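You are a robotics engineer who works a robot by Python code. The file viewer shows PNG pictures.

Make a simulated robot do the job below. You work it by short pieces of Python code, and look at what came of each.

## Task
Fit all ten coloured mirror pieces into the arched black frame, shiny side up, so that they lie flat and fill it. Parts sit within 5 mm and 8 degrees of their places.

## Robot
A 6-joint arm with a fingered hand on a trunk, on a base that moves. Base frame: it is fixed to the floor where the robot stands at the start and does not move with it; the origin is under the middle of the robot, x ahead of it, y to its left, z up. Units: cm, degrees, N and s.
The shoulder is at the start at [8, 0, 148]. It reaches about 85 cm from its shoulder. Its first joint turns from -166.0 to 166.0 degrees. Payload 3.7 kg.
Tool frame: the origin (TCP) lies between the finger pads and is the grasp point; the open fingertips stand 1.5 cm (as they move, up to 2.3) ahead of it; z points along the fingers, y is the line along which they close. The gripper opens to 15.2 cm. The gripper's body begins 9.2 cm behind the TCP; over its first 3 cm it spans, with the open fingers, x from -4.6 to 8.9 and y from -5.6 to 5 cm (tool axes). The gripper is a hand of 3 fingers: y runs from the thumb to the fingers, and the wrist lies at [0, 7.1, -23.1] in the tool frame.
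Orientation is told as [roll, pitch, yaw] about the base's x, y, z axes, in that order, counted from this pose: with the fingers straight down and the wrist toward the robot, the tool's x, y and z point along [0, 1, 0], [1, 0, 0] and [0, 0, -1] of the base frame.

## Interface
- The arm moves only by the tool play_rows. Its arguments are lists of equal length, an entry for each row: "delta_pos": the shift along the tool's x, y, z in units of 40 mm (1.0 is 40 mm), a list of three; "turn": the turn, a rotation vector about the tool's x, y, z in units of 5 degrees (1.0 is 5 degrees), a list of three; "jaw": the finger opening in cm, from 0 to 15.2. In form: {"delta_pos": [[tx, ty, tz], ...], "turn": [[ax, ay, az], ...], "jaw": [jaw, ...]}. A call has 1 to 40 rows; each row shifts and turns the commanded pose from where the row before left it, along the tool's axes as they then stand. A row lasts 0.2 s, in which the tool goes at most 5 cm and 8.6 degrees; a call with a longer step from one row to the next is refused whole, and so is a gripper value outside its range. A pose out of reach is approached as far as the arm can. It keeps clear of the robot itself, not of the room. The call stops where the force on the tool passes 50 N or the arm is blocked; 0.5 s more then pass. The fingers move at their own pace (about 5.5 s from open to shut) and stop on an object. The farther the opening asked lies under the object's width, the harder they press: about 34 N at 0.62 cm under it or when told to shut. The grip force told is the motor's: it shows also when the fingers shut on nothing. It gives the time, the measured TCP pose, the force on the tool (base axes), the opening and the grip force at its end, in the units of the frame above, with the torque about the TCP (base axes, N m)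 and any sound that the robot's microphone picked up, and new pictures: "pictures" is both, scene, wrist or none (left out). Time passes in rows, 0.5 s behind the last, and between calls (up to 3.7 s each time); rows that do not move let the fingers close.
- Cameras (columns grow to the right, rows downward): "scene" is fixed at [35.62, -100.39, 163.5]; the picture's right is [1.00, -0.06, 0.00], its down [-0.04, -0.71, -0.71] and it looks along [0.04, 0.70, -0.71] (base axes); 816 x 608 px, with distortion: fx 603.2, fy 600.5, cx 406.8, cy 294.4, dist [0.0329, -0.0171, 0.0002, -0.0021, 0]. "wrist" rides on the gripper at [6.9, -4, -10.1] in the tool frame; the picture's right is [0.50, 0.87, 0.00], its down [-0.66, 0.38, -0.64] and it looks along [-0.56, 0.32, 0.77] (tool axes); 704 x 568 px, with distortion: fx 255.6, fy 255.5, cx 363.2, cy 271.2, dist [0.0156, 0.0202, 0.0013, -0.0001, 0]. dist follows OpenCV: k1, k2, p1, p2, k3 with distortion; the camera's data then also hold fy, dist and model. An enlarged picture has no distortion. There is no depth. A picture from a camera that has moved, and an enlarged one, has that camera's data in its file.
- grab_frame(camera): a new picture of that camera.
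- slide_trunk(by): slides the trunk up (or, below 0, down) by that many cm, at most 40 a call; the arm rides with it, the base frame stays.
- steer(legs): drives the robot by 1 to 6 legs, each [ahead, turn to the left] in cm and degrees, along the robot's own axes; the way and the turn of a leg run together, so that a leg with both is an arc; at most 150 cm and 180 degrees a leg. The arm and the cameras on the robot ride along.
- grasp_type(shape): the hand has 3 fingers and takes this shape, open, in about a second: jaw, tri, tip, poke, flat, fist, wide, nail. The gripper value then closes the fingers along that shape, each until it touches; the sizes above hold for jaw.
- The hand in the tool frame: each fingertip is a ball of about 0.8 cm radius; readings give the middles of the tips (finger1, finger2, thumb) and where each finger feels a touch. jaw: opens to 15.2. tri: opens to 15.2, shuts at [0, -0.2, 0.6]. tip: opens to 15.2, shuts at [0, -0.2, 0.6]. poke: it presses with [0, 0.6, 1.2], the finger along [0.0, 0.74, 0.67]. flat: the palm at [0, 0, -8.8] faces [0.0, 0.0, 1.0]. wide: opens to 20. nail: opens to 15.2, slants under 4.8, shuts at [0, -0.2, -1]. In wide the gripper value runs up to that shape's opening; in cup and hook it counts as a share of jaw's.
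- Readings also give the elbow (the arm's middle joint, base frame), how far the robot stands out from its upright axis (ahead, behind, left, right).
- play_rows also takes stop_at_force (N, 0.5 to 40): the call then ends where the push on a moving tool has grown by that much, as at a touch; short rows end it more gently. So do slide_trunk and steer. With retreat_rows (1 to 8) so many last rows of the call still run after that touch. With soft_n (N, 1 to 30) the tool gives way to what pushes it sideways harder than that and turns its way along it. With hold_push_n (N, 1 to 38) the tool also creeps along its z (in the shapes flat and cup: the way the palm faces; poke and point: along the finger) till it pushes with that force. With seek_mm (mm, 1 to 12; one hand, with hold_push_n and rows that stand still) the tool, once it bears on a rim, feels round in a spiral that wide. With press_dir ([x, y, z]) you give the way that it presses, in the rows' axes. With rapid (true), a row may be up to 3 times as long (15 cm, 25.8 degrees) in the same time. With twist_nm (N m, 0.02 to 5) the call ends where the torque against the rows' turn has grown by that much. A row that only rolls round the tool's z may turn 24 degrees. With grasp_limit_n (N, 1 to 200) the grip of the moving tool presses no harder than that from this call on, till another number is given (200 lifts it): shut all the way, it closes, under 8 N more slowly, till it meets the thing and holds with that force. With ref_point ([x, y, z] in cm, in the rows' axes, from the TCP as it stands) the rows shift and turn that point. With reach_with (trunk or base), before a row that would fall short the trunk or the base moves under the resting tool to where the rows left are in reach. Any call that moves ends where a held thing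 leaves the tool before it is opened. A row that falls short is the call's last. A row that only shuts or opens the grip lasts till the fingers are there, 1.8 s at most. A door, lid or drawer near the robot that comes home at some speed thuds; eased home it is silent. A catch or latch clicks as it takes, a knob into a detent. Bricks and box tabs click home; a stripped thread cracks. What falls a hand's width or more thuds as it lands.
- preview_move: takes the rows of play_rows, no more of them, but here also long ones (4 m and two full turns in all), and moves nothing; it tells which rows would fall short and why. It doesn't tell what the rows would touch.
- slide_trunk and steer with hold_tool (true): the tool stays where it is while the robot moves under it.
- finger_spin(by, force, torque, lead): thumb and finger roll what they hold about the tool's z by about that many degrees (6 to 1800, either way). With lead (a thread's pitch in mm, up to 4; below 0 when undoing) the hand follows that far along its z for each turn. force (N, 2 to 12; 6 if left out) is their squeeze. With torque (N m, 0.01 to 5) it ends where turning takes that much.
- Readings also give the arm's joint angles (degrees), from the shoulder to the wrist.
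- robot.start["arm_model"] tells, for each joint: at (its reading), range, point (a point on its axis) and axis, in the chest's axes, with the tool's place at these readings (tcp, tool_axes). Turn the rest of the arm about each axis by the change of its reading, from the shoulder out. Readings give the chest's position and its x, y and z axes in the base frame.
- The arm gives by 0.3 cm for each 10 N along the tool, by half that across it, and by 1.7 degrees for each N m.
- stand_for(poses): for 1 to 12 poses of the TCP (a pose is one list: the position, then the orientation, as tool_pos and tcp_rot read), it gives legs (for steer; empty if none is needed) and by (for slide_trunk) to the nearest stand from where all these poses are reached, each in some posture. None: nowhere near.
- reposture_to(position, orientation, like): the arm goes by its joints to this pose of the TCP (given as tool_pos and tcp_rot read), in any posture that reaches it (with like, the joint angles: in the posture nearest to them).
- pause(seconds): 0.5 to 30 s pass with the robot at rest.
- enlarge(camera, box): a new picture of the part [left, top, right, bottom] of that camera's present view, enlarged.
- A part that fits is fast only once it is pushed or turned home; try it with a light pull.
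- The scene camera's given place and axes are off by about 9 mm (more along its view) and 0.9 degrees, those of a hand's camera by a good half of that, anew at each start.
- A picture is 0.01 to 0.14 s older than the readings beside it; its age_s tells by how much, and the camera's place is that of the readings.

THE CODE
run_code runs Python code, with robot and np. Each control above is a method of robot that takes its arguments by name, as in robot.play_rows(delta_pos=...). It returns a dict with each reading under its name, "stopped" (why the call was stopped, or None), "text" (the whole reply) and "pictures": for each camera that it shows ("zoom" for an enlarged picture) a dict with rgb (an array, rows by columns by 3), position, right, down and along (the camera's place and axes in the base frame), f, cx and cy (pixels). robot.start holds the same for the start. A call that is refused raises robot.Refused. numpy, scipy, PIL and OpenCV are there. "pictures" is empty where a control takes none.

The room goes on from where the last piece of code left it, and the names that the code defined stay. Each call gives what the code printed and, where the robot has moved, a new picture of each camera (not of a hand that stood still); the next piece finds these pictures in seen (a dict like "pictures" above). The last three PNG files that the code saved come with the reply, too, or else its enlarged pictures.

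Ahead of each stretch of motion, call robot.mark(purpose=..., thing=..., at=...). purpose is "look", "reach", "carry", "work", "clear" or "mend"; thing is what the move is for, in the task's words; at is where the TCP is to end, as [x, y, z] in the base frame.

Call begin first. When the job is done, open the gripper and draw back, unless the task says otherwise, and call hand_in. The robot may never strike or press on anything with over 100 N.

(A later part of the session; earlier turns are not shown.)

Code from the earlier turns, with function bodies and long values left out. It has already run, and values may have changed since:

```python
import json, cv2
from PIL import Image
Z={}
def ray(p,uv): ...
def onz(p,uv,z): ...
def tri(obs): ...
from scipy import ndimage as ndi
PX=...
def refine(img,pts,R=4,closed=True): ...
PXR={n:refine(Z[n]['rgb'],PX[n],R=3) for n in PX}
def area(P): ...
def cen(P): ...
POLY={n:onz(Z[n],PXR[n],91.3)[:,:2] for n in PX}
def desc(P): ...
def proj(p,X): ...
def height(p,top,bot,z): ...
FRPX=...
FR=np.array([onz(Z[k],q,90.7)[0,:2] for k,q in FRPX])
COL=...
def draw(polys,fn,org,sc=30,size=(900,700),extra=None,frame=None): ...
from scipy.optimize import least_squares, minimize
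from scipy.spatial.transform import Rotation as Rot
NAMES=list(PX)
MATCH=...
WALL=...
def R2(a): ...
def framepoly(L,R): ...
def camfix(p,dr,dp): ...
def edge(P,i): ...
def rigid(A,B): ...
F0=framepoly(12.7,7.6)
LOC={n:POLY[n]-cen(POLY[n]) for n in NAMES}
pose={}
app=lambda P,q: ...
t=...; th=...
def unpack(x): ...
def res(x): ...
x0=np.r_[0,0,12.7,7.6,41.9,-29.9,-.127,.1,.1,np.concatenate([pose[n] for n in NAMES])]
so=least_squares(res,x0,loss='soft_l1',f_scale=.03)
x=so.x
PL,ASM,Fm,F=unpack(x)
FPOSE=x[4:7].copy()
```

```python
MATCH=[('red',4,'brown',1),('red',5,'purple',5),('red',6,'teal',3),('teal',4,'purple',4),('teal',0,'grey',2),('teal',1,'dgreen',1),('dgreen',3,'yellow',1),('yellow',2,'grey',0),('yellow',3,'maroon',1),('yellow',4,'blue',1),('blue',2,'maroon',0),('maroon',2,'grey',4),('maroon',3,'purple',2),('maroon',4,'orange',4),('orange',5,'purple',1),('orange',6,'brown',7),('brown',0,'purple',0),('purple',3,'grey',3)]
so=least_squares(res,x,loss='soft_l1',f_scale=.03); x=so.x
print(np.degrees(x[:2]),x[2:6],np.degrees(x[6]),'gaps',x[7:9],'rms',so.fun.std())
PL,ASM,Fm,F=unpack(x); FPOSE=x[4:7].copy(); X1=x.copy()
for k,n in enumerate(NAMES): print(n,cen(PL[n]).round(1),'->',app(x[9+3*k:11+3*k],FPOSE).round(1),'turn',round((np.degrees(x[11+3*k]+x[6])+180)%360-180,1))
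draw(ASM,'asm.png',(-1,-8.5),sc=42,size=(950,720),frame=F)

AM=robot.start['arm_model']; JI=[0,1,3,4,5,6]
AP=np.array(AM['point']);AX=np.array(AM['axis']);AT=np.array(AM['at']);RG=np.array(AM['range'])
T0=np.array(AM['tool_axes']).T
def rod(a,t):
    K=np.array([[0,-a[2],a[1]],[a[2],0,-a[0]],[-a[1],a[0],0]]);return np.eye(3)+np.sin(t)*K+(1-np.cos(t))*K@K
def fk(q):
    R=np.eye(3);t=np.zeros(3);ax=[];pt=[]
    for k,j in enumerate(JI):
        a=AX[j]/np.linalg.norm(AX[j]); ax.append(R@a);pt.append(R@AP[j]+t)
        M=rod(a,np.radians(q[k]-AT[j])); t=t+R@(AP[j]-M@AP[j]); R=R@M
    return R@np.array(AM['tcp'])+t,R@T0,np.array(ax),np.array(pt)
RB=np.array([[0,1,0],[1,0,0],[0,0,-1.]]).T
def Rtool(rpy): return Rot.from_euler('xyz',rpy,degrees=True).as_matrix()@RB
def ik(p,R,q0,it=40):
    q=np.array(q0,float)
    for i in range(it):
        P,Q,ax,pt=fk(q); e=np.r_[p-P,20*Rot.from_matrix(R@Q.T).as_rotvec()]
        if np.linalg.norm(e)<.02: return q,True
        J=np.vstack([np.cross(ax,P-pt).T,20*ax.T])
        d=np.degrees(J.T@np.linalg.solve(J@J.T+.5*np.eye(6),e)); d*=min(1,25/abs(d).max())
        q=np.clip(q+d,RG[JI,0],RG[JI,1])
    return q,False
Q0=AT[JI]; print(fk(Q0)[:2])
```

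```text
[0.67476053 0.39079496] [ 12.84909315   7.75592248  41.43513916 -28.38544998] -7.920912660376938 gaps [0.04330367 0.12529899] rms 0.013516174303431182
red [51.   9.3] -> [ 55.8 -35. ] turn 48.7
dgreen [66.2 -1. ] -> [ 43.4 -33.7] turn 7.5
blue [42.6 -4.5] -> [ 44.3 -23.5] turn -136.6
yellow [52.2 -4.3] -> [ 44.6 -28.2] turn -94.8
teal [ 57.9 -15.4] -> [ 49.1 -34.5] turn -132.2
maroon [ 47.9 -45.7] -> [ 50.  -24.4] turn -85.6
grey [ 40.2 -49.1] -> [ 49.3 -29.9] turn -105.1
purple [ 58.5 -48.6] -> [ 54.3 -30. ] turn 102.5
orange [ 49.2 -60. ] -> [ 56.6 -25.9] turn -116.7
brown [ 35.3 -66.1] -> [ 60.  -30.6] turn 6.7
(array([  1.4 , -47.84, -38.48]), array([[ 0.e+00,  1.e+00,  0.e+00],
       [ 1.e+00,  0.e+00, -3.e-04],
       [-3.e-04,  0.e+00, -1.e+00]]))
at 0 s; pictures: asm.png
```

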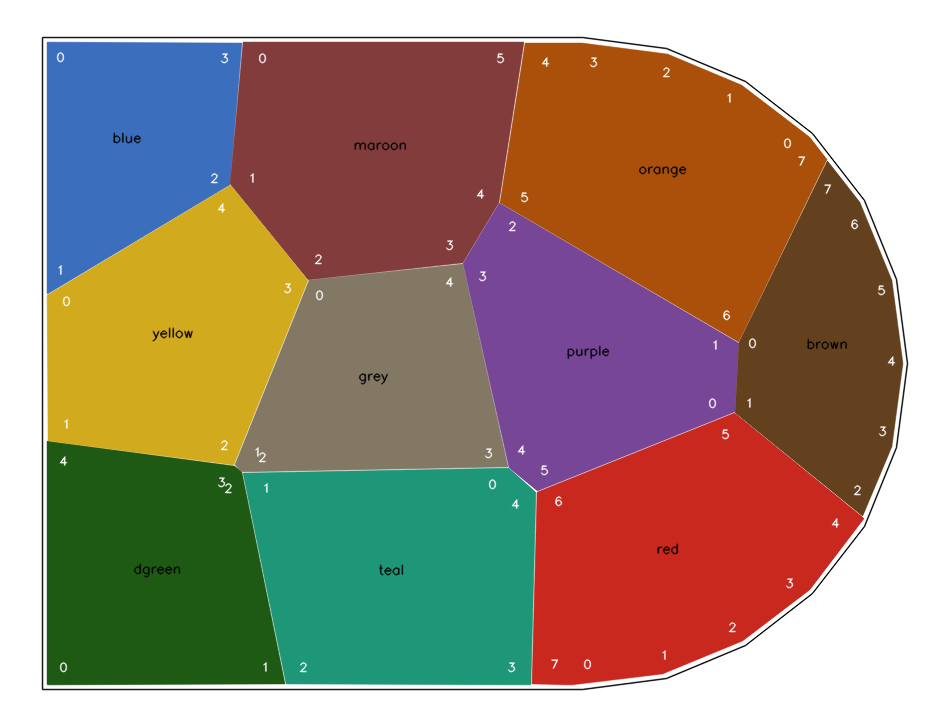

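```python
import time
def sweep(d,dz):
    p=np.array([8+d,0,-dz]); q,ok=ik(p,Rtool([0,0,0]),[0,50,80,0,-60,0],80)
    if not ok: return None
    out=[]
    for sg in(-1,1):
        qq=q.copy();last=0
        for y in range(10,200,10):
            q2,ok=ik(p,Rtool([0,0,sg*y]),qq)
            if not ok or abs(q2-qq).max()>45: break
            qq=q2;last=sg*y
        out.append((last,qq.round().astype(int).tolist()))
    return q.round().astype(int).tolist(),out[1]
t=time.time()
for dz in(57,50,42,35,28):
    for d in(25,32,40,46,52,58,62):
        print(dz,d,sweep(d,dz))
print(time.time()-t)
```

```text
57 25 None
57 32 None
57 40 None
57 46 None
57 52 None
57 58 None
57 62 None
50 25 None
50 32 None
50 40 None
50 46 None
50 52 None
50 58 None
50 62 None
42 25 None
42 32 None
42 40 None
42 46 None
42 52 None
42 58 None
42 62 None
35 25 None
35 32 None
35 40 None
35 46 None
35 52 None
35 58 None
35 62 None
28 25 None
28 32 None
28 40 None
28 46 None
28 52 None
28 58 None
28 62 None
0.5484671592712402
at 0 s; pictures: none, as the robot has not moved
```

```python
rng=np.random.default_rng(0)
def allik(p,R,n=30):
    S=[]
    for i in range(n):
        q0=rng.uniform(RG[JI,0],RG[JI,1]); q0[0]=-np.degrees(np.arctan2(p[1],p[0]-8))+rng.uniform(-20,20)
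        q,ok=ik(np.array(p,float),R,q0,60)
        if ok and not any(abs(q-s_).max()<3 for s_ in S): S.append(q)
    return S
for dz in (57,40):
  for d in(35,50):
    for y in(0,30,60,90,120,150,180):
        print(dz,d,y,[q.round().astype(int).tolist() for q in allik([8+d,0,-dz],Rtool([0,0,y]))])
print(fk([0,0,0,0,0,0]))
```

```text
57 35 0 []
57 35 30 []
57 35 60 []
57 35 90 [[-11, 10, 86, -40, -102, -85]]
57 35 120 [[-11, 4, 94, -38, -84, -109]]
57 35 150 [[-7, -1, 100, -25, -66, -140]]
57 35 180 []
57 50 0 []
57 50 30 []
57 50 60 []
57 50 90 []
57 50 120 [[-7, 33, 49, -39, -69, -102]]
57 50 150 [[-5, 26, 61, -26, -56, -137]]
57 50 180 []
40 35 0 []
40 35 30 []
40 35 60 []
40 35 90 []
40 35 120 [[-11, 12, 121, -41, -112, -133]]
40 35 150 [[-7, 8, 128, -23, -101, -155]]
40 35 180 []
40 50 0 []
40 50 30 []
40 50 60 []
40 50 90 [[-8, 41, 71, -43, -112, -99]]
40 50 120 [[-7, 34, 84, -37, -98, -125]]
40 50 150 [[-5, 30, 92, -21, -88, -151]]
40 50 180 []
(array([ 1.73828590e+01,  2.41817510e-02, -8.24951338e+01]), array([[-4.01101604e-06,  7.66128154e-01,  6.42687863e-01],
       [ 1.00000002e+00,  1.40342091e-04, -1.61056442e-04],
       [-2.13586033e-04,  6.42687819e-01, -7.66128171e-01]]), array([[ 0.00000000e+00, -1.99999996e-04, -9.99999980e-01],
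       [ 2.58422803e-05, -9.99999980e-01,  1.98040090e-04],
       [ 2.58422803e-05, -9.99999980e-01,  1.98040090e-04],
       [-1.43487822e-04, -1.46583867e-04, -9.99999979e-01],
       [ 9.95291634e-05, -9.99999979e-01,  1.76489375e-04],
       [-1.68284149e-04, -1.83785921e-04, -9.99999969e-01]]), array([[ 8.00000000e+00,  3.00000000e-02,  9.83000000e+00],
       [ 8.00803562e+00,  2.79574583e-02,  9.99840851e-03],
       [ 1.15004094e+01,  2.28508615e-02, -3.41183066e+01],
       [ 7.99708456e+00,  2.27052370e-02, -4.24954669e+01],
       [ 7.98462921e+00,  2.53377745e-02, -6.02920772e+01],
       [ 7.98266108e+00,  2.20845187e-02, -6.72906189e+01]]))
at 0 s; pictures: none, as the robot has not moved
```

```python
W_T=T0.T@(AP[5]-np.array(AM['tcp'])); print(W_T)
RF0=fk([0]*6)[1]
def aik(p,R,flip=False):
    # analytic IK in chest axes; returns joints (deg) and margin to the limits
    w=np.array(p)+R@W_T-[8,0.025,0]; az=np.arctan2(w[1],w[0]); r=np.hypot(w[0],w[1]); D=np.hypot(r,w[2])
    l1=np.hypot(3.5,34.125);l2=np.hypot(3.5,26.17);a1=np.arctan2(3.5,34.125);a2=np.arctan2(-3.5,26.17)
    c=(D*D-l1*l1-l2*l2)/(2*l1*l2)
    if abs(c)>1: return None,-99
    e=np.arccos(c); ph=np.arctan2(r,-w[2]); u=ph-np.arctan2(l2*np.sin(e),l1+l2*np.cos(e))
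    j2=u-a1; j4=u+e-a2-j2
    M=rod([0,0,1],az)@rod([0,-1,0],j2+j4); N=M.T@R@RF0.T
    a,b,g=Rot.from_matrix(N).as_euler('ZYZ',degrees=True)
    if flip: a,b,g=a+180,-b,g+180
    wr=lambda v:(v+180)%360-180
    q=np.array([-np.degrees(az),np.degrees(j2),np.degrees(j4),wr(-a),-b,wr(-g)])
    m=min(np.min(q-RG[JI,0]),np.min(RG[JI,1]-q),(q[2]-20))
    return q,m
print(aik(AM['tcp'],T0))
import warnings; warnings.filterwarnings('ignore')
for dz in(56.3,52):
  print(dz)
  for d in range(14,60,2):
    s_=''
    for y in range(0,181,5):
        q,m=aik([8+d,0,-dz],Rtool([0,0,y])); q2,m2=aik([8+d,0,-dz],Rtool([0,0,y]),True)
        s_+=('B' if m>2 and m2>2 else '#' if m>2 else 'f' if m2>2 else '.')+('|' if y%30==0 else '')
    print('%2d'%d,s_)
```

```text
[-6.915e-03  7.070e+00 -2.305e+01]
(array([  89.43741458,   36.97543402,   82.25963999,  -44.00101434,
       -112.31292081, -109.39071117]), np.float64(2.687079191975087))
56.3
14 .|......|......|.....#|######|######|#####.|
16 .|......|......|.....#|######|######|#####.|
18 .|......|......|....##|######|######|#####.|
20 .|......|......|....##|######|######|####..|
22 .|......|......|....##|######|######|####..|
24 .|......|......|....##|######|######|####..|
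26 .|......|......|....##|######|######|####..|
28 .|......|......|...###|######|######|####..|
30 .|......|......|...###|######|######|####..|
32 .|......|......|..####|######|######|####..|
34 .|......|......|..####|######|######|####..|
36 .|......|......|.#####|######|######|####..|
38 .|......|......|######|######|######|####..|
40 .|......|.....#|######|######|######|####..|
42 .|......|...###|######|######|######|####..|
44 .|....##|######|######|######|######|####..|
46 .|......|....##|######|######|######|####..|
48 .|......|......|..####|######|######|####..|
50 .|......|......|.....#|######|######|####..|
52 .|......|......|......|...###|######|BB##..|
54 .|......|......|......|......|####BB|BB##..|
56 .|......|......|......|......|....BB|BB##..|
58 .|......|......|......|......|......|......|
52
14 .|......|......|......|..####|######|#####.|
16 .|......|......|......|.#####|######|#####.|
18 .|......|......|......|.#####|######|####..|
20 .|......|......|......|.#####|######|####..|
22 .|......|......|......|######|######|####..|
24 .|......|......|......|######|######|####..|
26 .|......|......|......|######|######|####..|
28 .|......|......|......|######|######|####..|
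30 .|......|......|.....#|######|######|####..|
32 .|......|......|.....#|######|######|####..|
34 .|......|......|.....#|######|######|####..|
36 .|......|......|....##|######|######|####..|
38 .|......|......|...###|######|######|####..|
40 .|......|......|...###|######|######|####..|
42 .|......|......|..####|######|######|####..|
44 .|......|......|.#####|######|######|####..|
46 .|......|....##|######|######|######|####..|
48 .|......|...###|######|######|######|####..|
50 .|......|......|.#####|######|######|####..|
52 .|......|......|....##|######|######|####..|
54 .|......|......|......|..####|######|####..|
56 .|......|......|......|.....#|######|####..|
58 .|......|......|......|......|...BBB|BB##..|
at 0 s; pictures: none, as the robot has not moved
```

```python
S0=robot.start['pictures']['scene']; dr=np.array([X1[0],X1[1],0])
print(onz(camfix(S0,dr,0),[(398,163),(326,606),(642,168)],89.6).round(1))
def sdist(P,X):
    # signed distance of points X to convex polygon P, outward normal, distance of contact to nearest sharp corner
    X=np.atleast_2d(X);A=P;B=np.roll(P,-1,0);E=B-A;L=np.linalg.norm(E,axis=1);T=E/L[:,None];N=np.stack([T[:,1],-T[:,0]],1)
    D=X[:,None]-A[None];s=np.clip((D*T).sum(2),0,L);C=A+s[...,None]*T;d=np.linalg.norm(X[:,None]-C,axis=2);j=d.argmin(1);k=np.arange(len(X))
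    ins=((D*N).sum(2)<0).all(1);sg=np.where(ins,-1,1);c=C[k,j];n=(X-c)*sg[:,None]/np.maximum(d[k,j],1e-9)[:,None]
    return d[k,j]*sg,n,c,j
def sharp(P):
    e=np.roll(P,-1,0)-P;a=np.degrees(np.arctan2(e[:,1],e[:,0]));return P[((a-np.roll(a,1)+180)%360-180)>25]
def fdirs(yaw):
    a=np.radians(yaw+np.array([60,-60,180]));return np.stack([np.cos(a),np.sin(a)],1)   # finger1, finger2, thumb
def grasp(P,yaw):
    U=fdirs(yaw);c0=cen(P)
    so=least_squares(lambda v:np.r_[sdist(P,v[:2]+v[2]*U)[0]-.8,.002*(v[:2]-c0)],[*c0,3.4])
    c,r=so.x[:2],so.x[2];d,n,C,j=sdist(P,c+r*U)
    ang=np.degrees(np.arctan2(U[:,0]*n[:,1]-U[:,1]*n[:,0],(U*n).sum(1)));cd=np.linalg.norm(C[:,None]-sharp(P)[None],axis=2).min(1)
    return dict(c=c,r=r,ang=ang,cd=cd,edges=j,tips=c+r*U,yaw=yaw)
GR={}
for n in NAMES:
    GR[n]={y:grasp(ASM[n],y) for y in range(0,120,4)}
    print(n)
    for y,g in GR[n].items():
        if abs(g['ang']).max()<37 and g['cd'].min()>.35:
            nb=[m for m in NAMES if m!=n and min(sdist(ASM[m],g['tips'])[0].min(),sdist(ASM[m],g['tips']+.35*fdirs(y))[0].min())<.85]
            print('  ',y,'w %.2f'%(2*g['r']-1.6),g['ang'].round(),g['cd'].round(1),g['edges'],'off %.1f'%np.linalg.norm(g['c']-cen(ASM[n])),nb)
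```

```text
[[ 40.2  17.4  89.6]
 [ 27.4 -75.3  89.6]
 [ 93.9  11.4  89.6]]
red
   16 w 6.05 [ 36.  -9. -18.] [0.7 3.8 2.1] [5 2 6] off 0.5 ['teal', 'purple']
   20 w 6.00 [ 32. -13. -22.] [1.1 3.8 1.7] [5 2 6] off 0.6 ['teal', 'purple']
   24 w 5.98 [ 28. -17. -26.] [1.5 3.7 1.3] [5 2 6] off 0.8 ['teal', 'purple']
   28 w 6.01 [ 24. -21. -30.] [1.9 3.7 0.9] [5 2 6] off 0.9 ['teal', 'purple']
   32 w 6.07 [ 20. -25. -34.] [2.3 3.6 0.4] [5 2 6] off 1.1 ['teal', 'purple']
   52 w 6.44 [ -0. -29.  37.] [2.1 2.1 0.8] [5 3 7] off 0.8 ['purple']
   60 w 6.34 [ -8. -37.  37.] [2.4 0.9 1.9] [5 3 0] off 0.7 ['purple']
   80 w 6.15 [-28.  31.  33.] [1.8 0.4 3.5] [5 4 1] off 1.1 ['purple', 'brown']
   84 w 6.16 [-32.  27.  29.] [1.3 0.8 3.5] [5 4 1] off 0.9 ['purple', 'brown']
   88 w 6.19 [-36.  23.  25.] [0.9 1.3 3.5] [5 4 1] off 0.7 ['purple', 'brown']
dgreen
   84 w 5.78 [ 36. -12.   6.] [0.7 0.8 1.8] [4 1 0] off 0.4 ['teal', 'grey']
   88 w 5.70 [ 32. -16.   2.] [1.  0.6 2.2] [4 1 0] off 0.3 ['teal', 'grey']
   92 w 5.66 [ 28. -20.  -2.] [1.2 0.4 2.5] [4 1 0] off 0.2 ['teal', 'grey']
blue
   0 w 4.61 [30.  1.  0.] [0.8 1.  1.9] [3 1 0] off 0.5 ['yellow']
   4 w 4.54 [26. -3. -4.] [1.  0.9 2.2] [3 1 0] off 0.5 ['yellow']
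   8 w 4.50 [22. -7. -8.] [1.2 0.7 2.5] [3 1 0] off 0.4 ['yellow']
   12 w 4.49 [ 18. -11. -12.] [1.5 0.6 2.7] [3 1 0] off 0.3 ['yellow', 'maroon']
   16 w 4.52 [ 14. -15. -16.] [1.7 0.5 2.9] [3 1 0] off 0.2 ['yellow', 'maroon']
   116 w 4.71 [ 4. 34.  5.] [1.6 0.5 1.2] [0 3 1] off 0.6 ['yellow']
yellow
   24 w 5.86 [ 37.  14. -24.] [1.1 1.2 1. ] [4 2 0] off 0.4 ['blue', 'teal', 'grey']
   28 w 5.82 [ 33.  10. -28.] [1.5 1.2 0.5] [4 2 0] off 0.5 ['blue', 'grey']
   52 w 5.42 [  9. -14.  31.] [2.  2.2 0.6] [4 2 1] off 0.7 ['dgreen', 'blue', 'grey']
   56 w 5.37 [  5. -18.  27.] [1.9 1.9 0.9] [4 2 1] off 0.5 ['dgreen', 'blue', 'grey']
   60 w 5.35 [  1. -22.  23.] [1.8 1.6 1.2] [4 2 1] off 0.4 ['dgreen', 'blue', 'grey']
   64 w 5.36 [ -3. -26.  19.] [1.7 1.2 1.6] [4 2 1] off 0.3 ['dgreen', 'blue', 'grey']
   68 w 5.41 [ -7. -30.  15.] [1.6 0.9 1.9] [4 2 1] off 0.3 ['dgreen', 'blue', 'grey']
   72 w 5.49 [-11. -34.  11.] [1.5 0.5 2.2] [4 2 1] off 0.3 ['dgreen', 'blue', 'maroon', 'grey']
   92 w 6.05 [-31.   7.  -9.] [0.4 0.4 0.9] [4 3 1] off 0.4 ['dgreen', 'blue', 'maroon', 'grey']
teal
   0 w 6.16 [ 31. -30.  12.] [0.8 1.3 2.3] [0 2 1] off 0.1 ['dgreen', 'grey', 'purple']
   4 w 6.18 [ 27. -34.   8.] [0.9 1.  2.4] [0 2 1] off 0.2 ['dgreen', 'grey', 'purple']
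   56 w 6.10 [-25.   3.  34.] [2.2 2.1 0.7] [0 3 2] off 0.3 ['red', 'grey']
   60 w 6.08 [-29.  -1.  30.] [2.  2.  0.9] [0 3 2] off 0.2 ['red', 'grey']
   64 w 6.09 [-33.  -5.  26.] [1.7 1.6 1.2] [0 3 2] off 0.2 ['red', 'grey']
   68 w 6.14 [-37.  -9.  22.] [1.5 1.2 1.4] [0 3 2] off 0.3 ['red', 'grey']
   116 w 6.19 [ 16.  35. -26.] [1.9 0.6 1.6] [1 0 2] off 0.2 ['dgreen', 'grey', 'purple']
maroon
   0 w 6.34 [ 30. -24.  -5.] [1.7 0.4 0.7] [5 2 0] off 0.2 ['blue', 'grey', 'purple']
   24 w 6.00 [ 6.  5. 15.] [3.2 0.5 0.8] [5 3 1] off 0.4 ['yellow', 'purple']
   28 w 5.93 [ 2.  1. 11.] [3.3 0.8 1.1] [5 3 1] off 0.4 ['yellow', 'purple']
   32 w 5.91 [-2. -3.  7.] [3.  1.1 1.4] [5 3 1] off 0.4 ['yellow', 'purple', 'orange']
   36 w 5.92 [-6. -7.  3.] [2.8 1.4 1.3] [5 3 1] off 0.4 ['yellow', 'purple', 'orange']
   40 w 5.97 [-10. -11.  -1.] [2.6 1.7 1. ] [5 3 1] off 0.4 ['yellow', 'purple', 'orange']
   44 w 6.03 [-14.   5.  -5.] [2.3 1.7 0.7] [5 3 1] off 0.4 ['yellow', 'purple', 'orange']
   48 w 6.08 [-18.   3.  -9.] [2.  1.9 0.5] [5 4 1] off 0.3 ['yellow', 'purple', 'orange']
   116 w 6.38 [ -1.  34. -20.] [1.1 1.4 0.6] [0 5 2] off 0.1 ['blue', 'grey', 'purple']
grey
   8 w 5.82 [ 28. -37. -30.] [0.5 0.8 1.4] [4 2 0] off 0.1 ['yellow', 'teal', 'maroon']
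   84 w 4.92 [ 14. -11.   7.] [0.5 1.3 3. ] [0 3 2] off 0.3 ['yellow', 'teal', 'maroon', 'purple']
   88 w 4.91 [ 10. -15.   3.] [0.6 1.1 3.1] [0 3 2] off 0.4 ['yellow', 'teal', 'purple']
   92 w 4.94 [  6. -19.  -1.] [0.8 0.9 2.8] [0 3 2] off 0.4 ['yellow', 'teal', 'purple']
   96 w 4.99 [  2. -23.  -5.] [1.  0.6 2.5] [0 3 2] off 0.4 ['yellow', 'teal', 'purple']
   100 w 5.08 [ -2. -27.  -9.] [1.2 0.4 2.2] [0 3 2] off 0.5 ['yellow', 'teal', 'purple']
purple
   0 w 4.68 [-0. -8. 13.] [2.9 2.5 2.4] [1 5 3] off 0.3 ['red', 'grey', 'orange']
   4 w 4.68 [ -4. -12.   9.] [3.1 2.2 2.4] [1 5 3] off 0.3 ['red', 'grey', 'orange']
   8 w 4.72 [ -8. -16.   5.] [3.2 2.  2.1] [1 5 3] off 0.3 ['red', 'grey', 'orange']
   12 w 4.78 [-12. -20.   1.] [3.2 1.7 1.9] [1 5 3] off 0.4 ['red', 'grey', 'orange']
   16 w 4.88 [-16. -24.  -3.] [3.  1.4 1.6] [1 5 3] off 0.4 ['red', 'grey', 'orange']
   20 w 5.02 [-20. -28.  -7.] [2.8 1.2 1.4] [1 5 3] off 0.5 ['red', 'grey', 'orange']
   24 w 5.19 [-24. -32. -11.] [2.6 0.9 1.1] [1 5 3] off 0.5 ['red', 'teal', 'grey', 'orange']
   28 w 5.41 [-28. -36. -15.] [2.4 0.6 0.8] [1 5 3] off 0.6 ['red', 'teal', 'grey', 'orange', 'brown']
   96 w 5.36 [37. 24. 16.] [0.8 1.8 1. ] [3 1 5] off 0.4 ['red', 'maroon', 'grey', 'orange']
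   100 w 5.15 [33. 20. 12.] [1.1 2.  1.3] [3 1 5] off 0.3 ['red', 'grey', 'orange']
   104 w 4.98 [29. 16.  8.] [1.3 2.2 1.5] [3 1 5] off 0.3 ['red', 'grey', 'orange']
   108 w 4.86 [25. 12.  4.] [1.6 2.4 1.8] [3 1 5] off 0.3 ['red', 'grey', 'orange']
   112 w 4.77 [21.  8. -0.] [1.9 2.5 2.1] [3 1 5] off 0.3 ['red', 'grey', 'orange']
   116 w 4.71 [17.  4. -4.] [2.1 2.7 2.3] [3 1 5] off 0.3 ['red', 'grey', 'orange']
orange
   24 w 6.13 [-17.  10.  36.] [3.6 1.9 1.1] [1 6 5] off 0.5 ['purple', 'brown']
   28 w 6.05 [-19.   6.  32.] [3.4 2.3 1.3] [1 6 5] off 0.5 ['purple', 'brown']
   32 w 5.99 [-10.   2.  28.] [3.4 2.1 1.6] [2 6 5] off 0.5 ['purple', 'brown']
   36 w 5.94 [-14.  -2.  24.] [3.2 1.8 1.9] [2 6 5] off 0.5 ['purple', 'brown']
   40 w 5.92 [-18.  -6.  20.] [3.  1.4 2.1] [2 6 5] off 0.5 ['purple', 'brown']
   44 w 5.95 [-22. -10.  16.] [2.8 1.1 2.4] [2 6 5] off 0.6 ['purple', 'brown']
   48 w 6.01 [-26. -14.  12.] [2.6 0.7 2.7] [2 6 5] off 0.7 ['purple', 'brown']
   52 w 6.11 [-30. -18.   8.] [2.4 0.4 2.9] [2 6 5] off 0.7 ['purple', 'brown']
   88 w 6.30 [ 23.  24. -28.] [0.5 2.3 2.7] [4 0 5] off 0.9 ['maroon', 'purple']
   92 w 6.31 [ 19.  20. -32.] [1.  2.3 2.3] [4 0 5] off 0.8 ['maroon', 'purple']
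   96 w 6.36 [ 15.  16. -36.] [1.4 2.4 1.9] [4 0 5] off 0.6 ['maroon', 'purple']
brown
   60 w 4.36 [34.  8. -9.] [2.7 3.8 1. ] [7 4 1] off 0.4 ['red', 'orange']
   64 w 4.29 [ 30.   4. -13.] [3.  3.9 1.3] [7 4 1] off 0.5 ['red', 'orange']
   68 w 4.25 [ 26.  -0. -17.] [3.1 3.9 1.6] [7 4 1] off 0.5 ['red', 'orange']
   72 w 4.24 [ 22.  -4. -21.] [2.9 4.  1.9] [7 4 1] off 0.6 ['red', 'orange']
   76 w 4.26 [ 18.  -8. -25.] [2.6 4.1 1.7] [7 4 1] off 0.7 ['red', 'orange']
   80 w 4.30 [ 14. -12. -29.] [2.3 4.2 1.4] [7 4 1] off 0.8 ['red', 'purple', 'orange']
   84 w 4.38 [ 10. -16. -33.] [2.  4.3 1.1] [7 4 1] off 0.9 ['red', 'purple', 'orange']
at 0 s; pictures: none, as the robot has not moved
```

```python
GY=dict(red=[24],dgreen=[87],blue=[4],yellow=[60],teal=[60,1],maroon=[33],grey=[90],purple=[0,112,8],orange=[39],brown=[71])
PICK={};PLACE={};TURN={}
for k,n in enumerate(NAMES):
    PICK[n]=cen(PL[n]);PLACE[n]=app(X1[9+3*k:11+3*k],FPOSE);TURN[n]=(np.degrees(X1[11+3*k]+X1[6])+180)%360-180
wr=lambda v:(v+180)%360-180
# margin table over distance, relative yaw, depth
DS=np.arange(14,72,1.);YS=np.arange(0,181,2.)
MT={dz:np.array([[aik([8+d,0,-dz],Rtool([0,0,y]))[1] for y in YS] for d in DS]) for dz in(56.5,53.5,50.5,47.5,44.5)}
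def marg(sh,p,yaw,dz):
    v=p-sh;d=np.hypot(*v);psi=wr(yaw-np.degrees(np.arctan2(v[1],v[0])))
    if d>70 or d<14: return -99,psi,d
    i,j=int(round(d-14)),int(round(abs(psi)/2));return min(MT[dz][i,j],MT[dz-3][i,j]),psi,d
def options(sh,n,dz):
    o=[]
    for gy in GY[n]:
        for k in range(3):
            y2=gy+120*k+np.degrees(FPOSE[2]);y1=y2-TURN[n]
            m1,p1,d1=marg(sh,PICK[n],y1,dz);m2,p2,d2=marg(sh,PLACE[n],y2,dz)
            o.append((round(min(m1,m2),1),gy+120*k,round(p1),round(p2),round(d1),round(d2)))
    return sorted(o,reverse=True)
for dz in(56.5,53.5,50.5):
    print(dz)
    for sy in range(2,-56,-3):
        print('%4d'%sy,' '.join('%2d/%d'%(sum(options(np.array([sx,sy]),n,dz)[0][0]>2 for n in NAMES),sum(any(o[0]>2 and o[2]*o[3]>0 for o in options(np.array([sx,sy]),n,dz)) for n in NAMES)) if .9905*sx-.1374*sy<17 else '  - ' for sx in range(0,18,2)))
for n in NAMES: print(n,options(np.array([7.94,0]),n,56.5)[:3])
```

```text
56.5
   2  1/0  1/0  2/1  2/1  2/1  3/2  4/2  4/2  4/2
  -1  1/0  1/0  2/1  2/1  2/1  5/3  5/3  4/2  4/2
  -4  1/0  2/1  2/1  2/1  4/2  6/4  4/2  5/2  5/2
  -7  1/0  2/1  2/1  2/1  5/2  5/2  4/1  4/1  4/1
 -10  2/1  2/1  3/1  4/1  4/1  5/2  5/2  4/1   - 
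 -13  2/1  3/1  3/1  4/1  4/1  4/1  6/2  6/1   - 
 -16  2/1  3/1  3/1  4/1  5/1  5/1  6/2  8/3   - 
 -19  2/1  3/1  2/0  4/0  5/1  7/1  8/3  9/3   - 
 -22  2/0  2/0  4/1  5/1  7/1  7/1  7/2  8/2   - 
 -25  1/0  3/0  4/1  5/1  7/1  7/1  7/1   -    - 
 -28  3/0  3/0  4/1  6/1  7/0  7/0  7/0   -    - 
 -31  2/0  3/0  4/1  6/0  6/0  7/0  8/0   -    - 
 -34  2/0  3/0  5/1  5/0  6/0  6/0  7/0   -    - 
 -37  2/0  3/0  4/0  4/0  5/0  7/0  6/0   -    - 
 -40  2/0  2/0  4/0  4/0  6/0  7/0   -    -    - 
 -43  1/0  2/0  5/0  6/0  6/0  6/0   -    -    - 
 -46  0/0  1/0  2/0  6/0  6/0  5/0   -    -    - 
 -49  0/0  0/0  2/0  3/0  6/0  5/0   -    -    - 
 -52  0/0  0/0  1/0  2/0  3/0   -    -    -    - 
 -55  0/0  0/0  0/0  1/0  2/0   -    -    -    - 
53.5
   2  1/0  2/1  2/1  2/1  3/2  4/2  4/2  3/2  3/2
  -1  1/0  2/1  2/1  2/1  5/3  4/2  4/2  4/2  5/2
  -4  2/1  2/1  2/1  4/2  6/3  5/2  5/2  5/2  5/2
  -7  2/1  2/1  3/1  5/2  5/2  4/1  4/1  4/1  5/1
 -10  3/1  3/1  4/1  4/1  5/2  4/1  5/1  6/1   - 
 -13  3/1  3/1  4/1  4/1  5/2  6/2  6/1  6/1   - 
 -16  3/1  2/0  3/0  5/1  5/1  7/3  7/2  7/2   - 
 -19  2/0  3/0  4/0  5/1  6/1  7/2  6/1  8/1   - 
 -22  3/0  4/1  5/1  7/1  7/1  7/2  8/1  8/1   - 
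 -25  3/0  4/1  6/1  7/1  7/1  7/1  8/1   -    - 
 -28  3/0  4/1  5/0  6/0  6/0  6/0  7/1   -    - 
 -31  3/0  3/0  6/0  6/0  7/0  6/0  8/1   -    - 
 -34  3/0  4/0  4/0  6/0  5/0  6/0  7/1   -    - 
 -37  2/0  4/0  4/0  5/0  6/0  5/0  6/1   -    - 
 -40  2/0  4/0  5/0  5/0  6/0  6/0   -    -    - 
 -43  2/0  5/0  6/0  5/0  6/0  6/0   -    -    - 
 -46  1/0  3/0  6/0  5/0  5/0  5/0   -    -    - 
 -49  0/0  2/0  3/0  5/0  5/0  5/0   -    -    - 
 -52  0/0  1/0  2/0  3/0  5/0   -    -    -    - 
 -55  0/0  0/0  1/0  2/0  3/0   -    -    -    - 
50.5
   2  1/0  2/1  2/1  3/2  3/2  3/2  3/2  3/2  3/2
  -1  2/1  2/1  2/1  4/2  4/2  4/2  4/2  4/2  4/2
  -4  2/1  2/1  3/2  5/2  5/2  5/2  4/1  3/0  4/1
  -7  2/1  3/1  5/2  4/1  4/1  4/1  4/1  5/1  5/1
 -10  3/1  3/1  4/1  5/2  4/1  5/1  6/1  6/1   - 
 -13  3/1  4/1  4/1  6/2  5/1  6/1  6/1  7/2   - 
 -16  2/0  3/0  4/0  5/1  7/2  7/2  7/2  7/2   - 
 -19  2/0  5/1  5/1  6/1  6/2  6/1  6/1  8/1   - 
 -22  3/0  5/1  5/1  7/1  6/2  8/1  8/1  7/1   - 
 -25  4/1  5/1  7/1  7/1  7/1  7/1  8/1   -    - 
 -28  4/1  5/0  6/0  5/0  5/0  6/1  6/0   -    - 
 -31  3/0  6/0  6/0  6/0  7/0  8/1  6/0   -    - 
 -34  4/0  4/0  5/0  6/0  5/0  7/1  6/0   -    - 
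 -37  3/0  4/0  5/0  6/0  5/0  5/0  4/0   -    - 
 -40  4/0  5/0  5/0  5/0  5/0  4/0   -    -    - 
 -43  3/0  6/0  5/0  5/0  5/0  5/0   -    -    - 
 -46  3/0  6/0  5/0  4/0  4/0  5/0   -    -    - 
 -49  2/0  3/0  5/0  4/0  3/0  4/0   -    -    - 
 -52  0/0  2/0  3/0  5/0  4/0   -    -    -    - 
 -55  0/0  1/0  2/0  3/0  3/0   -    -    -    - 
red [(np.float64(-99.0), 264, -165, -68, 44, 59), (np.float64(-99.0), 144, 75, 172, 44, 59), (np.float64(-99.0), 24, -45, 52, 44, 59)]
dgreen [(np.float64(-99.0), 327, -47, 3, 58, 49), (np.float64(-99.0), 207, -167, -117, 58, 49), (np.float64(-99.0), 87, 73, 123, 58, 49)]
blue [(np.float64(13.4), 124, -100, 149, 35, 43), (np.float64(-6.8), 4, 140, 29, 35, 43), (np.float64(-20.9), 244, 20, -91, 35, 43)]
yellow [(np.float64(18.2), 60, 152, 90, 44, 46), (np.float64(14.6), 180, -88, -150, 44, 46), (np.float64(-99.0), 300, 32, -30, 44, 46)]
teal [(np.float64(-99.0), 300, 81, -28, 52, 54), (np.float64(-99.0), 241, 22, -87, 52, 54), (np.float64(-99.0), 180, -39, -148, 52, 54)]
maroon [(np.float64(-99.0), 273, 39, -65, 61, 49), (np.float64(-99.0), 153, -81, 175, 61, 49), (np.float64(-99.0), 33, 159, 55, 61, 49)]
grey [(np.float64(-99.0), 330, 124, -2, 59, 51), (np.float64(-99.0), 210, 4, -122, 59, 51), (np.float64(-99.0), 90, -116, 118, 59, 51)]
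purple [(-99, 352, -75, 17, 70, 55), (-99, 248, -179, -87, 70, 55), (-99, 240, 173, -95, 70, 55)]
orange [(-99, 279, 83, -61, 73, 55), (-99, 159, -37, 179, 73, 55), (-99, 39, -157, 59, 73, 55)]
brown [(-99, 311, 4, -26, 72, 60), (-99, 191, -116, -146, 72, 60), (-99, 71, 124, 94, 72, 60)]
at 0 s; pictures: none, as the robot has not moved
```

```python
GY=dict(red=[22,24,26,82,84],dgreen=[86,88],blue=[2,4,7],yellow=[56,60,64,67],teal=[59,62,0,2],maroon=[28,32,36,40],grey=[88,90,93],purple=[108,112,116,0,4,8,12],orange=[34,38,42,45,91],brown=[66,70,74,78])
MT={dz:np.array([[aik([8+d,0,-dz],Rtool([0,0,y]))[1] for y in YS] for d in DS]) for dz in np.arange(44,58)}
def marg(sh,p,yaw,dz,up):
    v=p-sh;d=np.hypot(*v);psi=wr(yaw-np.degrees(np.arctan2(v[1],v[0])))
    if d>70 or d<14: return -99,psi,d
    i,j=int(round(d-14)),int(round(abs(psi)/2));return min(MT[dz][i,j],MT[dz-up][i,j]),psi,d
def options(sh,n,dz):
    o=[]
    for gy in GY[n]:
        for k in range(3):
            y2=gy+120*k+np.degrees(FPOSE[2]);y1=y2-TURN[n]
            m1,p1,d1=marg(sh,PICK[n],y1,dz,2);m2,p2,d2=marg(sh,PLACE[n],y2,dz-1,2)
            o.append((float(round(min(m1,m2),1)),gy+120*k,round(p1),round(p2),round(d1),round(d2)))
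    return sorted(o,reverse=True)
for dz in(57,55,53,51):
    print(dz)
    for sy in range(-12,-32,-2):
        print('%4d'%sy,' | '.join('%-16s'%','.join(n[:3] for n in NAMES if options(np.array([(e+.1374*sy)/.9905,sy]),n,dz)[0][0]<=1.5) for e in (13,14,15,16,17)))
for n in NAMES: print(n,[o for o in options(np.array([13.5,-20]),n,56) if o[0]>-6])
```

```text
57
 -12 dgr,mar,pur,ora,bro | dgr,pur,ora,bro  | dgr,pur,ora,bro  | dgr,ora,bro      | dgr,ora,bro     
 -14 dgr,pur,ora,bro  | dgr,pur,ora,bro  | dgr,ora,bro      | dgr,ora,bro      | dgr,ora,bro     
 -16 dgr,pur,ora,bro  | dgr,ora,bro      | ora,bro          | dgr,ora          | dgr,ora         
 -18 dgr,ora,bro      | ora,bro          |                  | ora              | ora             
 -20 dgr,ora          | dgr,ora          |                  | ora              | ora             
 -22 dgr,ora          | dgr,ora          | dgr              |                  |                 
 -24 dgr,yel          | dgr,yel          | dgr,yel          | dgr,yel          | yel             
 -26 dgr              | dgr              | dgr              | dgr              | dgr             
 -28 dgr              | dgr              | dgr              | dgr              | dgr             
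 -30 red,dgr          | red,dgr          | dgr              | dgr              | dgr             
55
 -12 dgr,pur,ora,bro  | dgr,pur,ora,bro  | dgr,ora,bro      | dgr,ora,bro      | dgr,ora,bro     
 -14 dgr,pur,ora,bro  | dgr,ora,bro      | dgr,ora,bro      | dgr,ora,bro      | dgr,ora,bro     
 -16 dgr,ora,bro      | dgr,ora          | dgr,ora          | dgr,ora          | dgr,ora         
 -18 ora              | dgr,ora          | ora              | ora              | ora             
 -20 dgr,ora          | ora              | ora              | ora              |                 
 -22 dgr,ora          | dgr              |                  |                  |                 
 -24 dgr,yel          | dgr,yel          | dgr,yel          | yel              | yel             
 -26 dgr              | dgr              | dgr              | dgr              |                 
 -28 dgr              | dgr              | dgr              | dgr              | dgr             
 -30 dgr              | dgr              | dgr              | dgr              | dgr             
53
 -12 dgr,pur,ora,bro  | dgr,ora,bro      | dgr,ora,bro      | dgr,ora,bro      | dgr,ora,bro     
 -14 dgr,ora,bro      | dgr,ora,bro      | dgr,ora,bro      | dgr,ora          | dgr,ora         
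 -16 dgr,ora          | dgr,ora          | dgr,ora          | dgr,ora          | dgr,ora         
 -18 dgr,ora          | dgr,ora          | ora              | ora              |                 
 -20 ora              |                  |                  |                  |                 
 -22 dgr              |                  |                  |                  |                 
 -24 dgr,yel          | dgr,yel          | yel              | yel              | yel             
 -26 dgr,yel          | dgr              | dgr              |                  |                 
 -28 dgr              | dgr              | dgr              | dgr              |                 
 -30 dgr              | dgr              | dgr,gre          | dgr,gre          | dgr,gre         
51
 -12 dgr,ora,bro      | dgr,ora,bro      | dgr,ora          | dgr,ora          | dgr,ora         
 -14 dgr,ora          | dgr,ora          | dgr,ora          | dgr,ora          | dgr,ora         
 -16 dgr,ora          | dgr,ora          | dgr,ora          | dgr,ora          | dgr,ora         
 -18 dgr,ora          | dgr,ora          | ora              |                  |                 
 -20                  |                  |                  |                  |                 
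 -22                  |                  |                  |                  |                 
 -24 dgr,yel          | yel              | yel              | yel              | yel             
 -26 dgr,yel          | dgr,yel          | yel,gre          | yel              | yel,gre         
 -28 dgr              | dgr,gre          | dgr,gre          | gre              | gre             
 -30 dgr,gre          | dgr,gre          | dgr,gre          | dgr,gre          | dgr,gre         
red [(31.6, 204, 109, -144, 48, 45), (30.6, 202, 107, -146, 48, 45), (8.3, 262, 167, -86, 48, 45), (5.6, 264, 169, -84, 48, 45), (2.9, 266, 171, -82, 48, 45), (-1.3, 24, -71, 36, 48, 45), (-1.6, 22, -73, 34, 48, 45), (-2.1, 322, -133, -26, 48, 45), (-2.2, 324, -131, -24, 48, 45)]
dgreen [(7.9, 206, 171, -137, 56, 33), (4.8, 208, 173, -135, 56, 33)]
blue [(26.5, 127, -132, 125, 33, 31), (24.0, 124, -135, 122, 33, 31), (22.8, 122, -137, 120, 33, 31)]
yellow [(10.3, 187, -108, -166, 42, 32), (5.2, 184, -111, -169, 42, 32), (-0.1, 180, -115, -173, 42, 32), (-3.7, 67, 132, 74, 42, 32), (-5.4, 176, -119, -177, 42, 32), (-5.8, 64, 129, 71, 42, 32)]
teal [(33.9, 120, -122, 134, 45, 38), (33.3, 122, -120, 136, 45, 38), (6.6, 179, -63, -167, 45, 38), (6.0, 182, -60, -164, 45, 38), (-5.3, 59, 177, 73, 45, 38)]
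maroon [(19.4, 148, -98, 147, 43, 37), (17.3, 152, -94, 151, 43, 37), (15.3, 156, -90, 155, 43, 37), (13.3, 160, -86, 159, 43, 37), (-4.5, 280, 34, -81, 43, 37), (-5.1, 276, 30, -85, 43, 37), (-5.7, 272, 26, -89, 43, 37)]
grey [(13.9, 93, -122, 101, 39, 37), (12.8, 90, -125, 98, 39, 37), (11.6, 88, -127, 96, 39, 37)]
purple [(31.8, 228, 150, -126, 53, 42), (28.8, 232, 154, -122, 53, 42), (23.4, 236, 158, -118, 53, 42), (18.0, 240, 162, -114, 53, 42), (12.4, 244, 166, -110, 53, 42), (6.6, 248, 170, -106, 53, 42), (0.8, 252, 174, -102, 53, 42)]
orange [(-4.7, 45, -158, 45, 54, 43), (-5.3, 42, -161, 42, 54, 43)]
brown [(20.5, 198, -112, -157, 51, 48), (17.3, 78, 128, 83, 51, 48), (16.0, 74, 124, 79, 51, 48), (15.5, 194, -116, -161, 51, 48), (14.7, 70, 120, 75, 51, 48), (10.4, 190, -120, -165, 51, 48), (10.4, 66, 116, 71, 51, 48), (5.2, 186, -124, -169, 51, 48)]
at 0 s; pictures: none, as the robot has not moved
```

```python
Z['base']=robot.enlarge(camera='scene',box=[100,300,420,560])['pictures']['zoom']
Z['w3']=robot.enlarge(camera='wrist',box=[360,0,704,360])['pictures']['zoom']
```

```text
at 0 s; pictures: 019_zoom.png, 020_zoom.png
```

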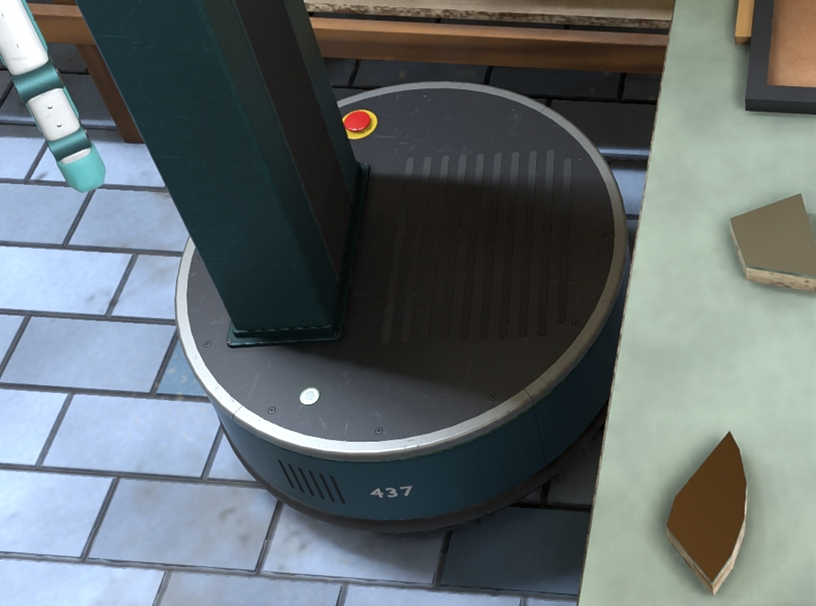

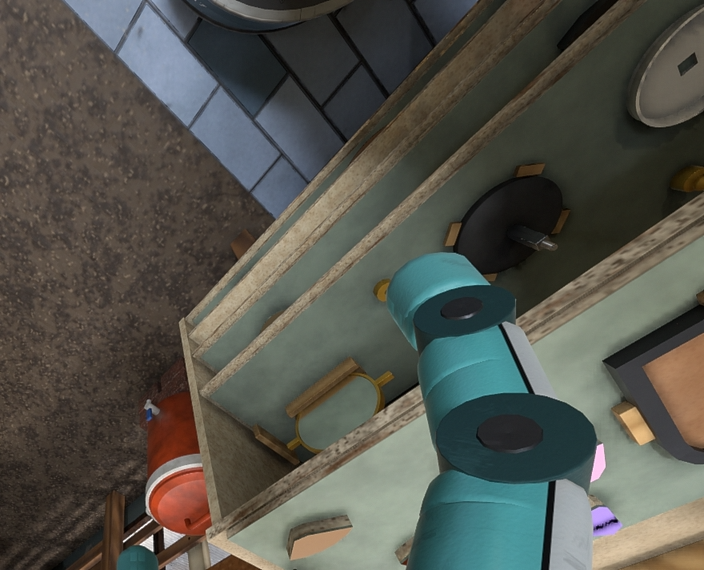

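```python
nT=np.array([.9905,-.1374])
print('floor line',onz(Z['w3'],[(181,322),(480,0)],0)[:,:2]@nT,'top',onz(Z['w3'],[(208,540)],89)[:,:2]@nT)
def mu_need(P,g):
    d,n,C,j=sdist(P,g['tips'])
    def f(o):
        v=C-o;v/=np.linalg.norm(v,axis=1)[:,None];return np.degrees(np.arccos(np.clip((v*n).sum(1),-1,1))).max()
    return min(minimize(f,g['c']+o,method='Nelder-Mead').fun for o in([0,0],[.5,.5],[-.5,.5]))
for n in NAMES: print(n,[(y,round(mu_need(ASM[n],grasp(ASM[n],y)))) for y in GY[n]])
GC={n:{y:grasp(ASM[n],y)['c'] for y in GY[n]} for n in NAMES}
def options(sh,n,dz):
    o=[]
    for gy in GY[n]:
        c2=app(GC[n][gy],FPOSE);c1=PICK[n]+R2(-np.radians(TURN[n]))@(c2-PLACE[n])
        for k in range(3):
            y2=gy+120*k+np.degrees(FPOSE[2]);y1=y2-TURN[n]
            m1,p1,d1=marg(sh,c1,y1,dz,2);m2,p2,d2=marg(sh,c2,y2,dz-1,2)
            o.append((float(round(min(m1,m2),1)),gy+120*k,round(p1),round(p2),round(d1),round(d2)))
    return sorted(o,reverse=True)
for dz in(54,52,50,48):
    print(dz)
    for sy in range(-17,-30,-1):
        print('%4d'%sy,' | '.join('%5.1f %-6s'%min((options(np.array([(e+.1374*sy)/.9905,sy]),n,dz)[0][0],n) for n in NAMES) for e in (11,12,13,14,15)))
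for n in NAMES: print(n,[o for o in options(np.array([11.6,-21]),n,51) if o[0]>0])
```

```text
floor line [49.94018753 50.60445634] top [37.56671453]
red [(22, 2), (24, 1), (26, 4), (82, 6), (84, 3)]
dgreen [(86, 12), (88, 9)]
blue [(2, 12), (4, 10), (7, 6)]
yellow [(56, 6), (60, 1), (64, 5), (67, 9)]
teal [(59, 2), (62, 2), (0, 0), (2, 2)]
maroon [(28, 6), (32, 1), (36, 4), (40, 9)]
grey [(88, 1), (90, 4), (93, 8)]
purple [(108, 18), (112, 13), (116, 7), (0, 2), (4, 3), (8, 9), (12, 14)]
orange [(34, 7), (38, 2), (42, 3), (45, 7), (91, 3)]
brown [(66, 8), (70, 2), (74, 3), (78, 9)]
54
 -17 -99.0 dgreen | -99.0 orange |   1.2 orange |  -1.7 orange |  -4.0 orange
 -18 -99.0 dgreen | -99.0 orange |   0.9 orange |  -2.1 orange |  -4.0 orange
 -19 -99.0 dgreen | -99.0 orange |   0.9 orange |  -2.1 orange |  -4.5 orange
 -20 -99.0 dgreen | -99.0 dgreen |   0.6 orange |  -2.5 orange |  -5.0 orange
 -21 -99.0 dgreen | -99.0 dgreen |   0.6 orange |  -2.5 orange |   6.6 orange
 -22 -99.0 dgreen | -99.0 dgreen | -99.0 dgreen |   2.5 dgreen |   4.4 yellow
 -23 -99.0 dgreen | -99.0 dgreen | -99.0 dgreen |   1.5 dgreen |   1.9 yellow
 -24 -99.0 dgreen | -99.0 dgreen | -99.0 dgreen | -99.0 dgreen |  -0.6 yellow
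 -25 -99.0 dgreen | -99.0 dgreen | -99.0 dgreen | -99.0 dgreen | -99.0 dgreen
 -26 -99.0 dgreen | -99.0 dgreen | -99.0 dgreen | -99.0 dgreen | -99.0 dgreen
 -27 -99.0 dgreen | -99.0 dgreen | -99.0 dgreen | -99.0 dgreen | -99.0 dgreen
 -28 -99.0 dgreen | -99.0 dgreen | -99.0 dgreen | -99.0 dgreen | -99.0 dgreen
 -29 -99.0 dgreen | -99.0 dgreen | -99.0 dgreen | -99.0 dgreen | -99.0 dgreen
52
 -17 -99.0 orange |  -0.8 orange |  -3.7 orange |  -6.1 orange |  -8.1 orange
 -18 -99.0 orange |  -1.1 orange |  -4.2 orange |  -6.6 orange |  -8.1 orange
 -19 -99.0 orange |  -1.1 orange |  -4.2 orange |  -6.6 orange |   3.3 dgreen
 -20 -99.0 dgreen |  -1.4 orange |  -4.6 orange |   3.7 dgreen |   6.2 dgreen
 -21 -99.0 dgreen |  -1.1 orange |  -4.6 orange |   5.9 yellow |   6.0 yellow
 -22 -99.0 dgreen | -99.0 dgreen |   3.5 yellow |   3.6 yellow |   3.7 yellow
 -23 -99.0 dgreen | -99.0 dgreen |   1.2 yellow |   1.3 yellow |   1.4 yellow
 -24 -99.0 dgreen | -99.0 dgreen | -99.0 dgreen |  -1.0 yellow |  -1.0 yellow
 -25 -99.0 dgreen | -99.0 dgreen | -99.0 dgreen |  -1.0 yellow |  -1.0 yellow
 -26 -99.0 dgreen | -99.0 dgreen | -99.0 dgreen | -99.0 dgreen |   1.4 yellow
 -27 -99.0 dgreen | -99.0 dgreen | -99.0 dgreen | -99.0 dgreen | -99.0 dgreen
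 -28 -99.0 dgreen | -99.0 dgreen | -99.0 dgreen | -99.0 dgreen | -99.0 dgreen
 -29 -99.0 dgreen | -99.0 dgreen | -99.0 dgreen | -99.0 dgreen | -99.0 dgreen
50
 -17  -2.4 orange |  -5.4 orange |  -7.9 orange | -10.0 orange | -11.8 orange
 -18  -2.7 orange |  -5.9 orange |  -8.4 orange | -10.6 orange |   2.4 dgreen
 -19  -2.7 orange |  -5.9 orange |  -8.4 orange |   3.0 dgreen |   2.7 dgreen
 -20  -3.0 orange |  -6.3 orange |   3.3 dgreen |   3.0 dgreen |   5.3 dgreen
 -21   0.3 orange |   2.9 yellow |   5.0 yellow |   5.0 grey   |   4.3 grey  
 -22 -99.0 dgreen |   2.9 yellow |   2.9 yellow |   2.9 yellow |   3.0 yellow
 -23 -99.0 dgreen |   0.7 yellow |   0.7 yellow |   0.8 yellow |   0.8 yellow
 -24 -99.0 dgreen | -99.0 dgreen |  -1.5 yellow |  -1.4 yellow |  -1.4 yellow
 -25 -99.0 dgreen | -99.0 dgreen |  -1.5 yellow |  -1.4 yellow |  -1.4 yellow
 -26 -99.0 dgreen | -99.0 dgreen | -99.0 dgreen |   0.7 grey   |  -0.1 grey  
 -27 -99.0 dgreen | -99.0 dgreen | -99.0 dgreen | -99.0 dgreen |  -1.1 grey  
 -28 -99.0 dgreen | -99.0 dgreen | -99.0 dgreen | -99.0 dgreen |  -1.1 grey  
 -29 -99.0 dgreen | -99.0 dgreen | -99.0 dgreen | -99.0 dgreen | -99.0 dgreen
48
 -17  -6.9 orange |  -9.4 orange | -11.6 orange |  -0.4 dgreen |  -0.6 dgreen
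 -18  -7.3 orange | -10.0 orange |  -0.2 dgreen |   2.1 dgreen |   1.9 dgreen
 -19  -7.3 orange |   2.6 dgreen |   2.3 dgreen |   2.3 dgreen |   2.1 dgreen
 -20  -1.2 orange |   3.0 dgreen |   2.6 dgreen |   2.3 dgreen |   2.4 grey  
 -21   2.2 yellow |   2.2 yellow |   2.9 grey   |   2.1 grey   |   1.4 grey  
 -22   2.2 yellow |   2.2 yellow |   1.9 grey   |   1.1 grey   |   0.3 grey  
 -23   0.2 yellow |   0.2 yellow |   0.2 yellow |   0.0 grey   |  -0.8 grey  
 -24 -99.0 dgreen |  -1.9 yellow |  -1.8 yellow |  -1.8 yellow |  -1.8 yellow
 -25 -99.0 dgreen |  -1.9 yellow |  -1.8 yellow |  -1.8 yellow |  -1.8 grey  
 -26 -99.0 dgreen | -99.0 dgreen |  -1.3 grey   |  -2.1 grey   |  -2.9 grey  
 -27 -99.0 dgreen | -99.0 dgreen |  -2.3 grey   |  -3.2 grey   |  -4.0 grey  
 -28 -99.0 dgreen | -99.0 dgreen | -99.0 dgreen |  -3.2 grey   |  -4.0 grey  
 -29 -99.0 dgreen | -99.0 dgreen | -99.0 dgreen | -99.0 dgreen |  -5.0 grey  
red [(25.7, 204, 111, -147, 50, 47), (24.7, 202, 109, -149, 50, 47), (6.5, 262, 167, -88, 50, 46), (4.1, 264, 169, -86, 50, 46), (4.0, 266, 171, -84, 49, 46)]
dgreen [(6.1, 206, 170, -140, 58, 34), (3.3, 208, 172, -138, 58, 34)]
blue [(16.1, 127, -133, 123, 35, 33), (15.0, 124, -136, 120, 35, 33), (13.9, 122, -138, 118, 35, 33)]
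yellow [(5.5, 187, -108, -168, 44, 34), (1.0, 184, -111, -171, 44, 34)]
teal [(26.1, 122, -121, 134, 47, 40), (25.2, 120, -123, 132, 47, 40), (1.0, 179, -64, -169, 47, 40)]
maroon [(13.5, 148, -100, 146, 44, 38), (11.4, 152, -96, 150, 44, 39), (9.3, 156, -92, 154, 44, 39), (7.3, 160, -88, 158, 44, 39)]
grey [(6.5, 93, -125, 98, 40, 39), (4.3, 90, -128, 95, 40, 39), (3.3, 88, -130, 93, 40, 39)]
purple [(25.5, 228, 148, -128, 54, 43), (24.3, 232, 152, -124, 54, 44), (22.2, 236, 156, -120, 54, 44), (17.4, 240, 160, -116, 54, 44), (12.4, 244, 164, -112, 54, 44), (7.4, 248, 168, -108, 54, 44), (2.3, 252, 172, -104, 54, 44)]
orange [(6.9, 91, -113, 89, 55, 45)]
brown [(17.4, 198, -114, -158, 51, 49), (12.9, 194, -118, -162, 51, 49), (9.8, 78, 126, 82, 51, 49), (8.3, 190, -122, -166, 51, 49), (8.2, 74, 122, 78, 51, 49), (6.7, 70, 118, 74, 51, 49), (5.3, 66, 114, 70, 51, 49), (3.7, 186, -126, -170, 51, 49)]
at 0 s; pictures: none, as the robot has not moved
```

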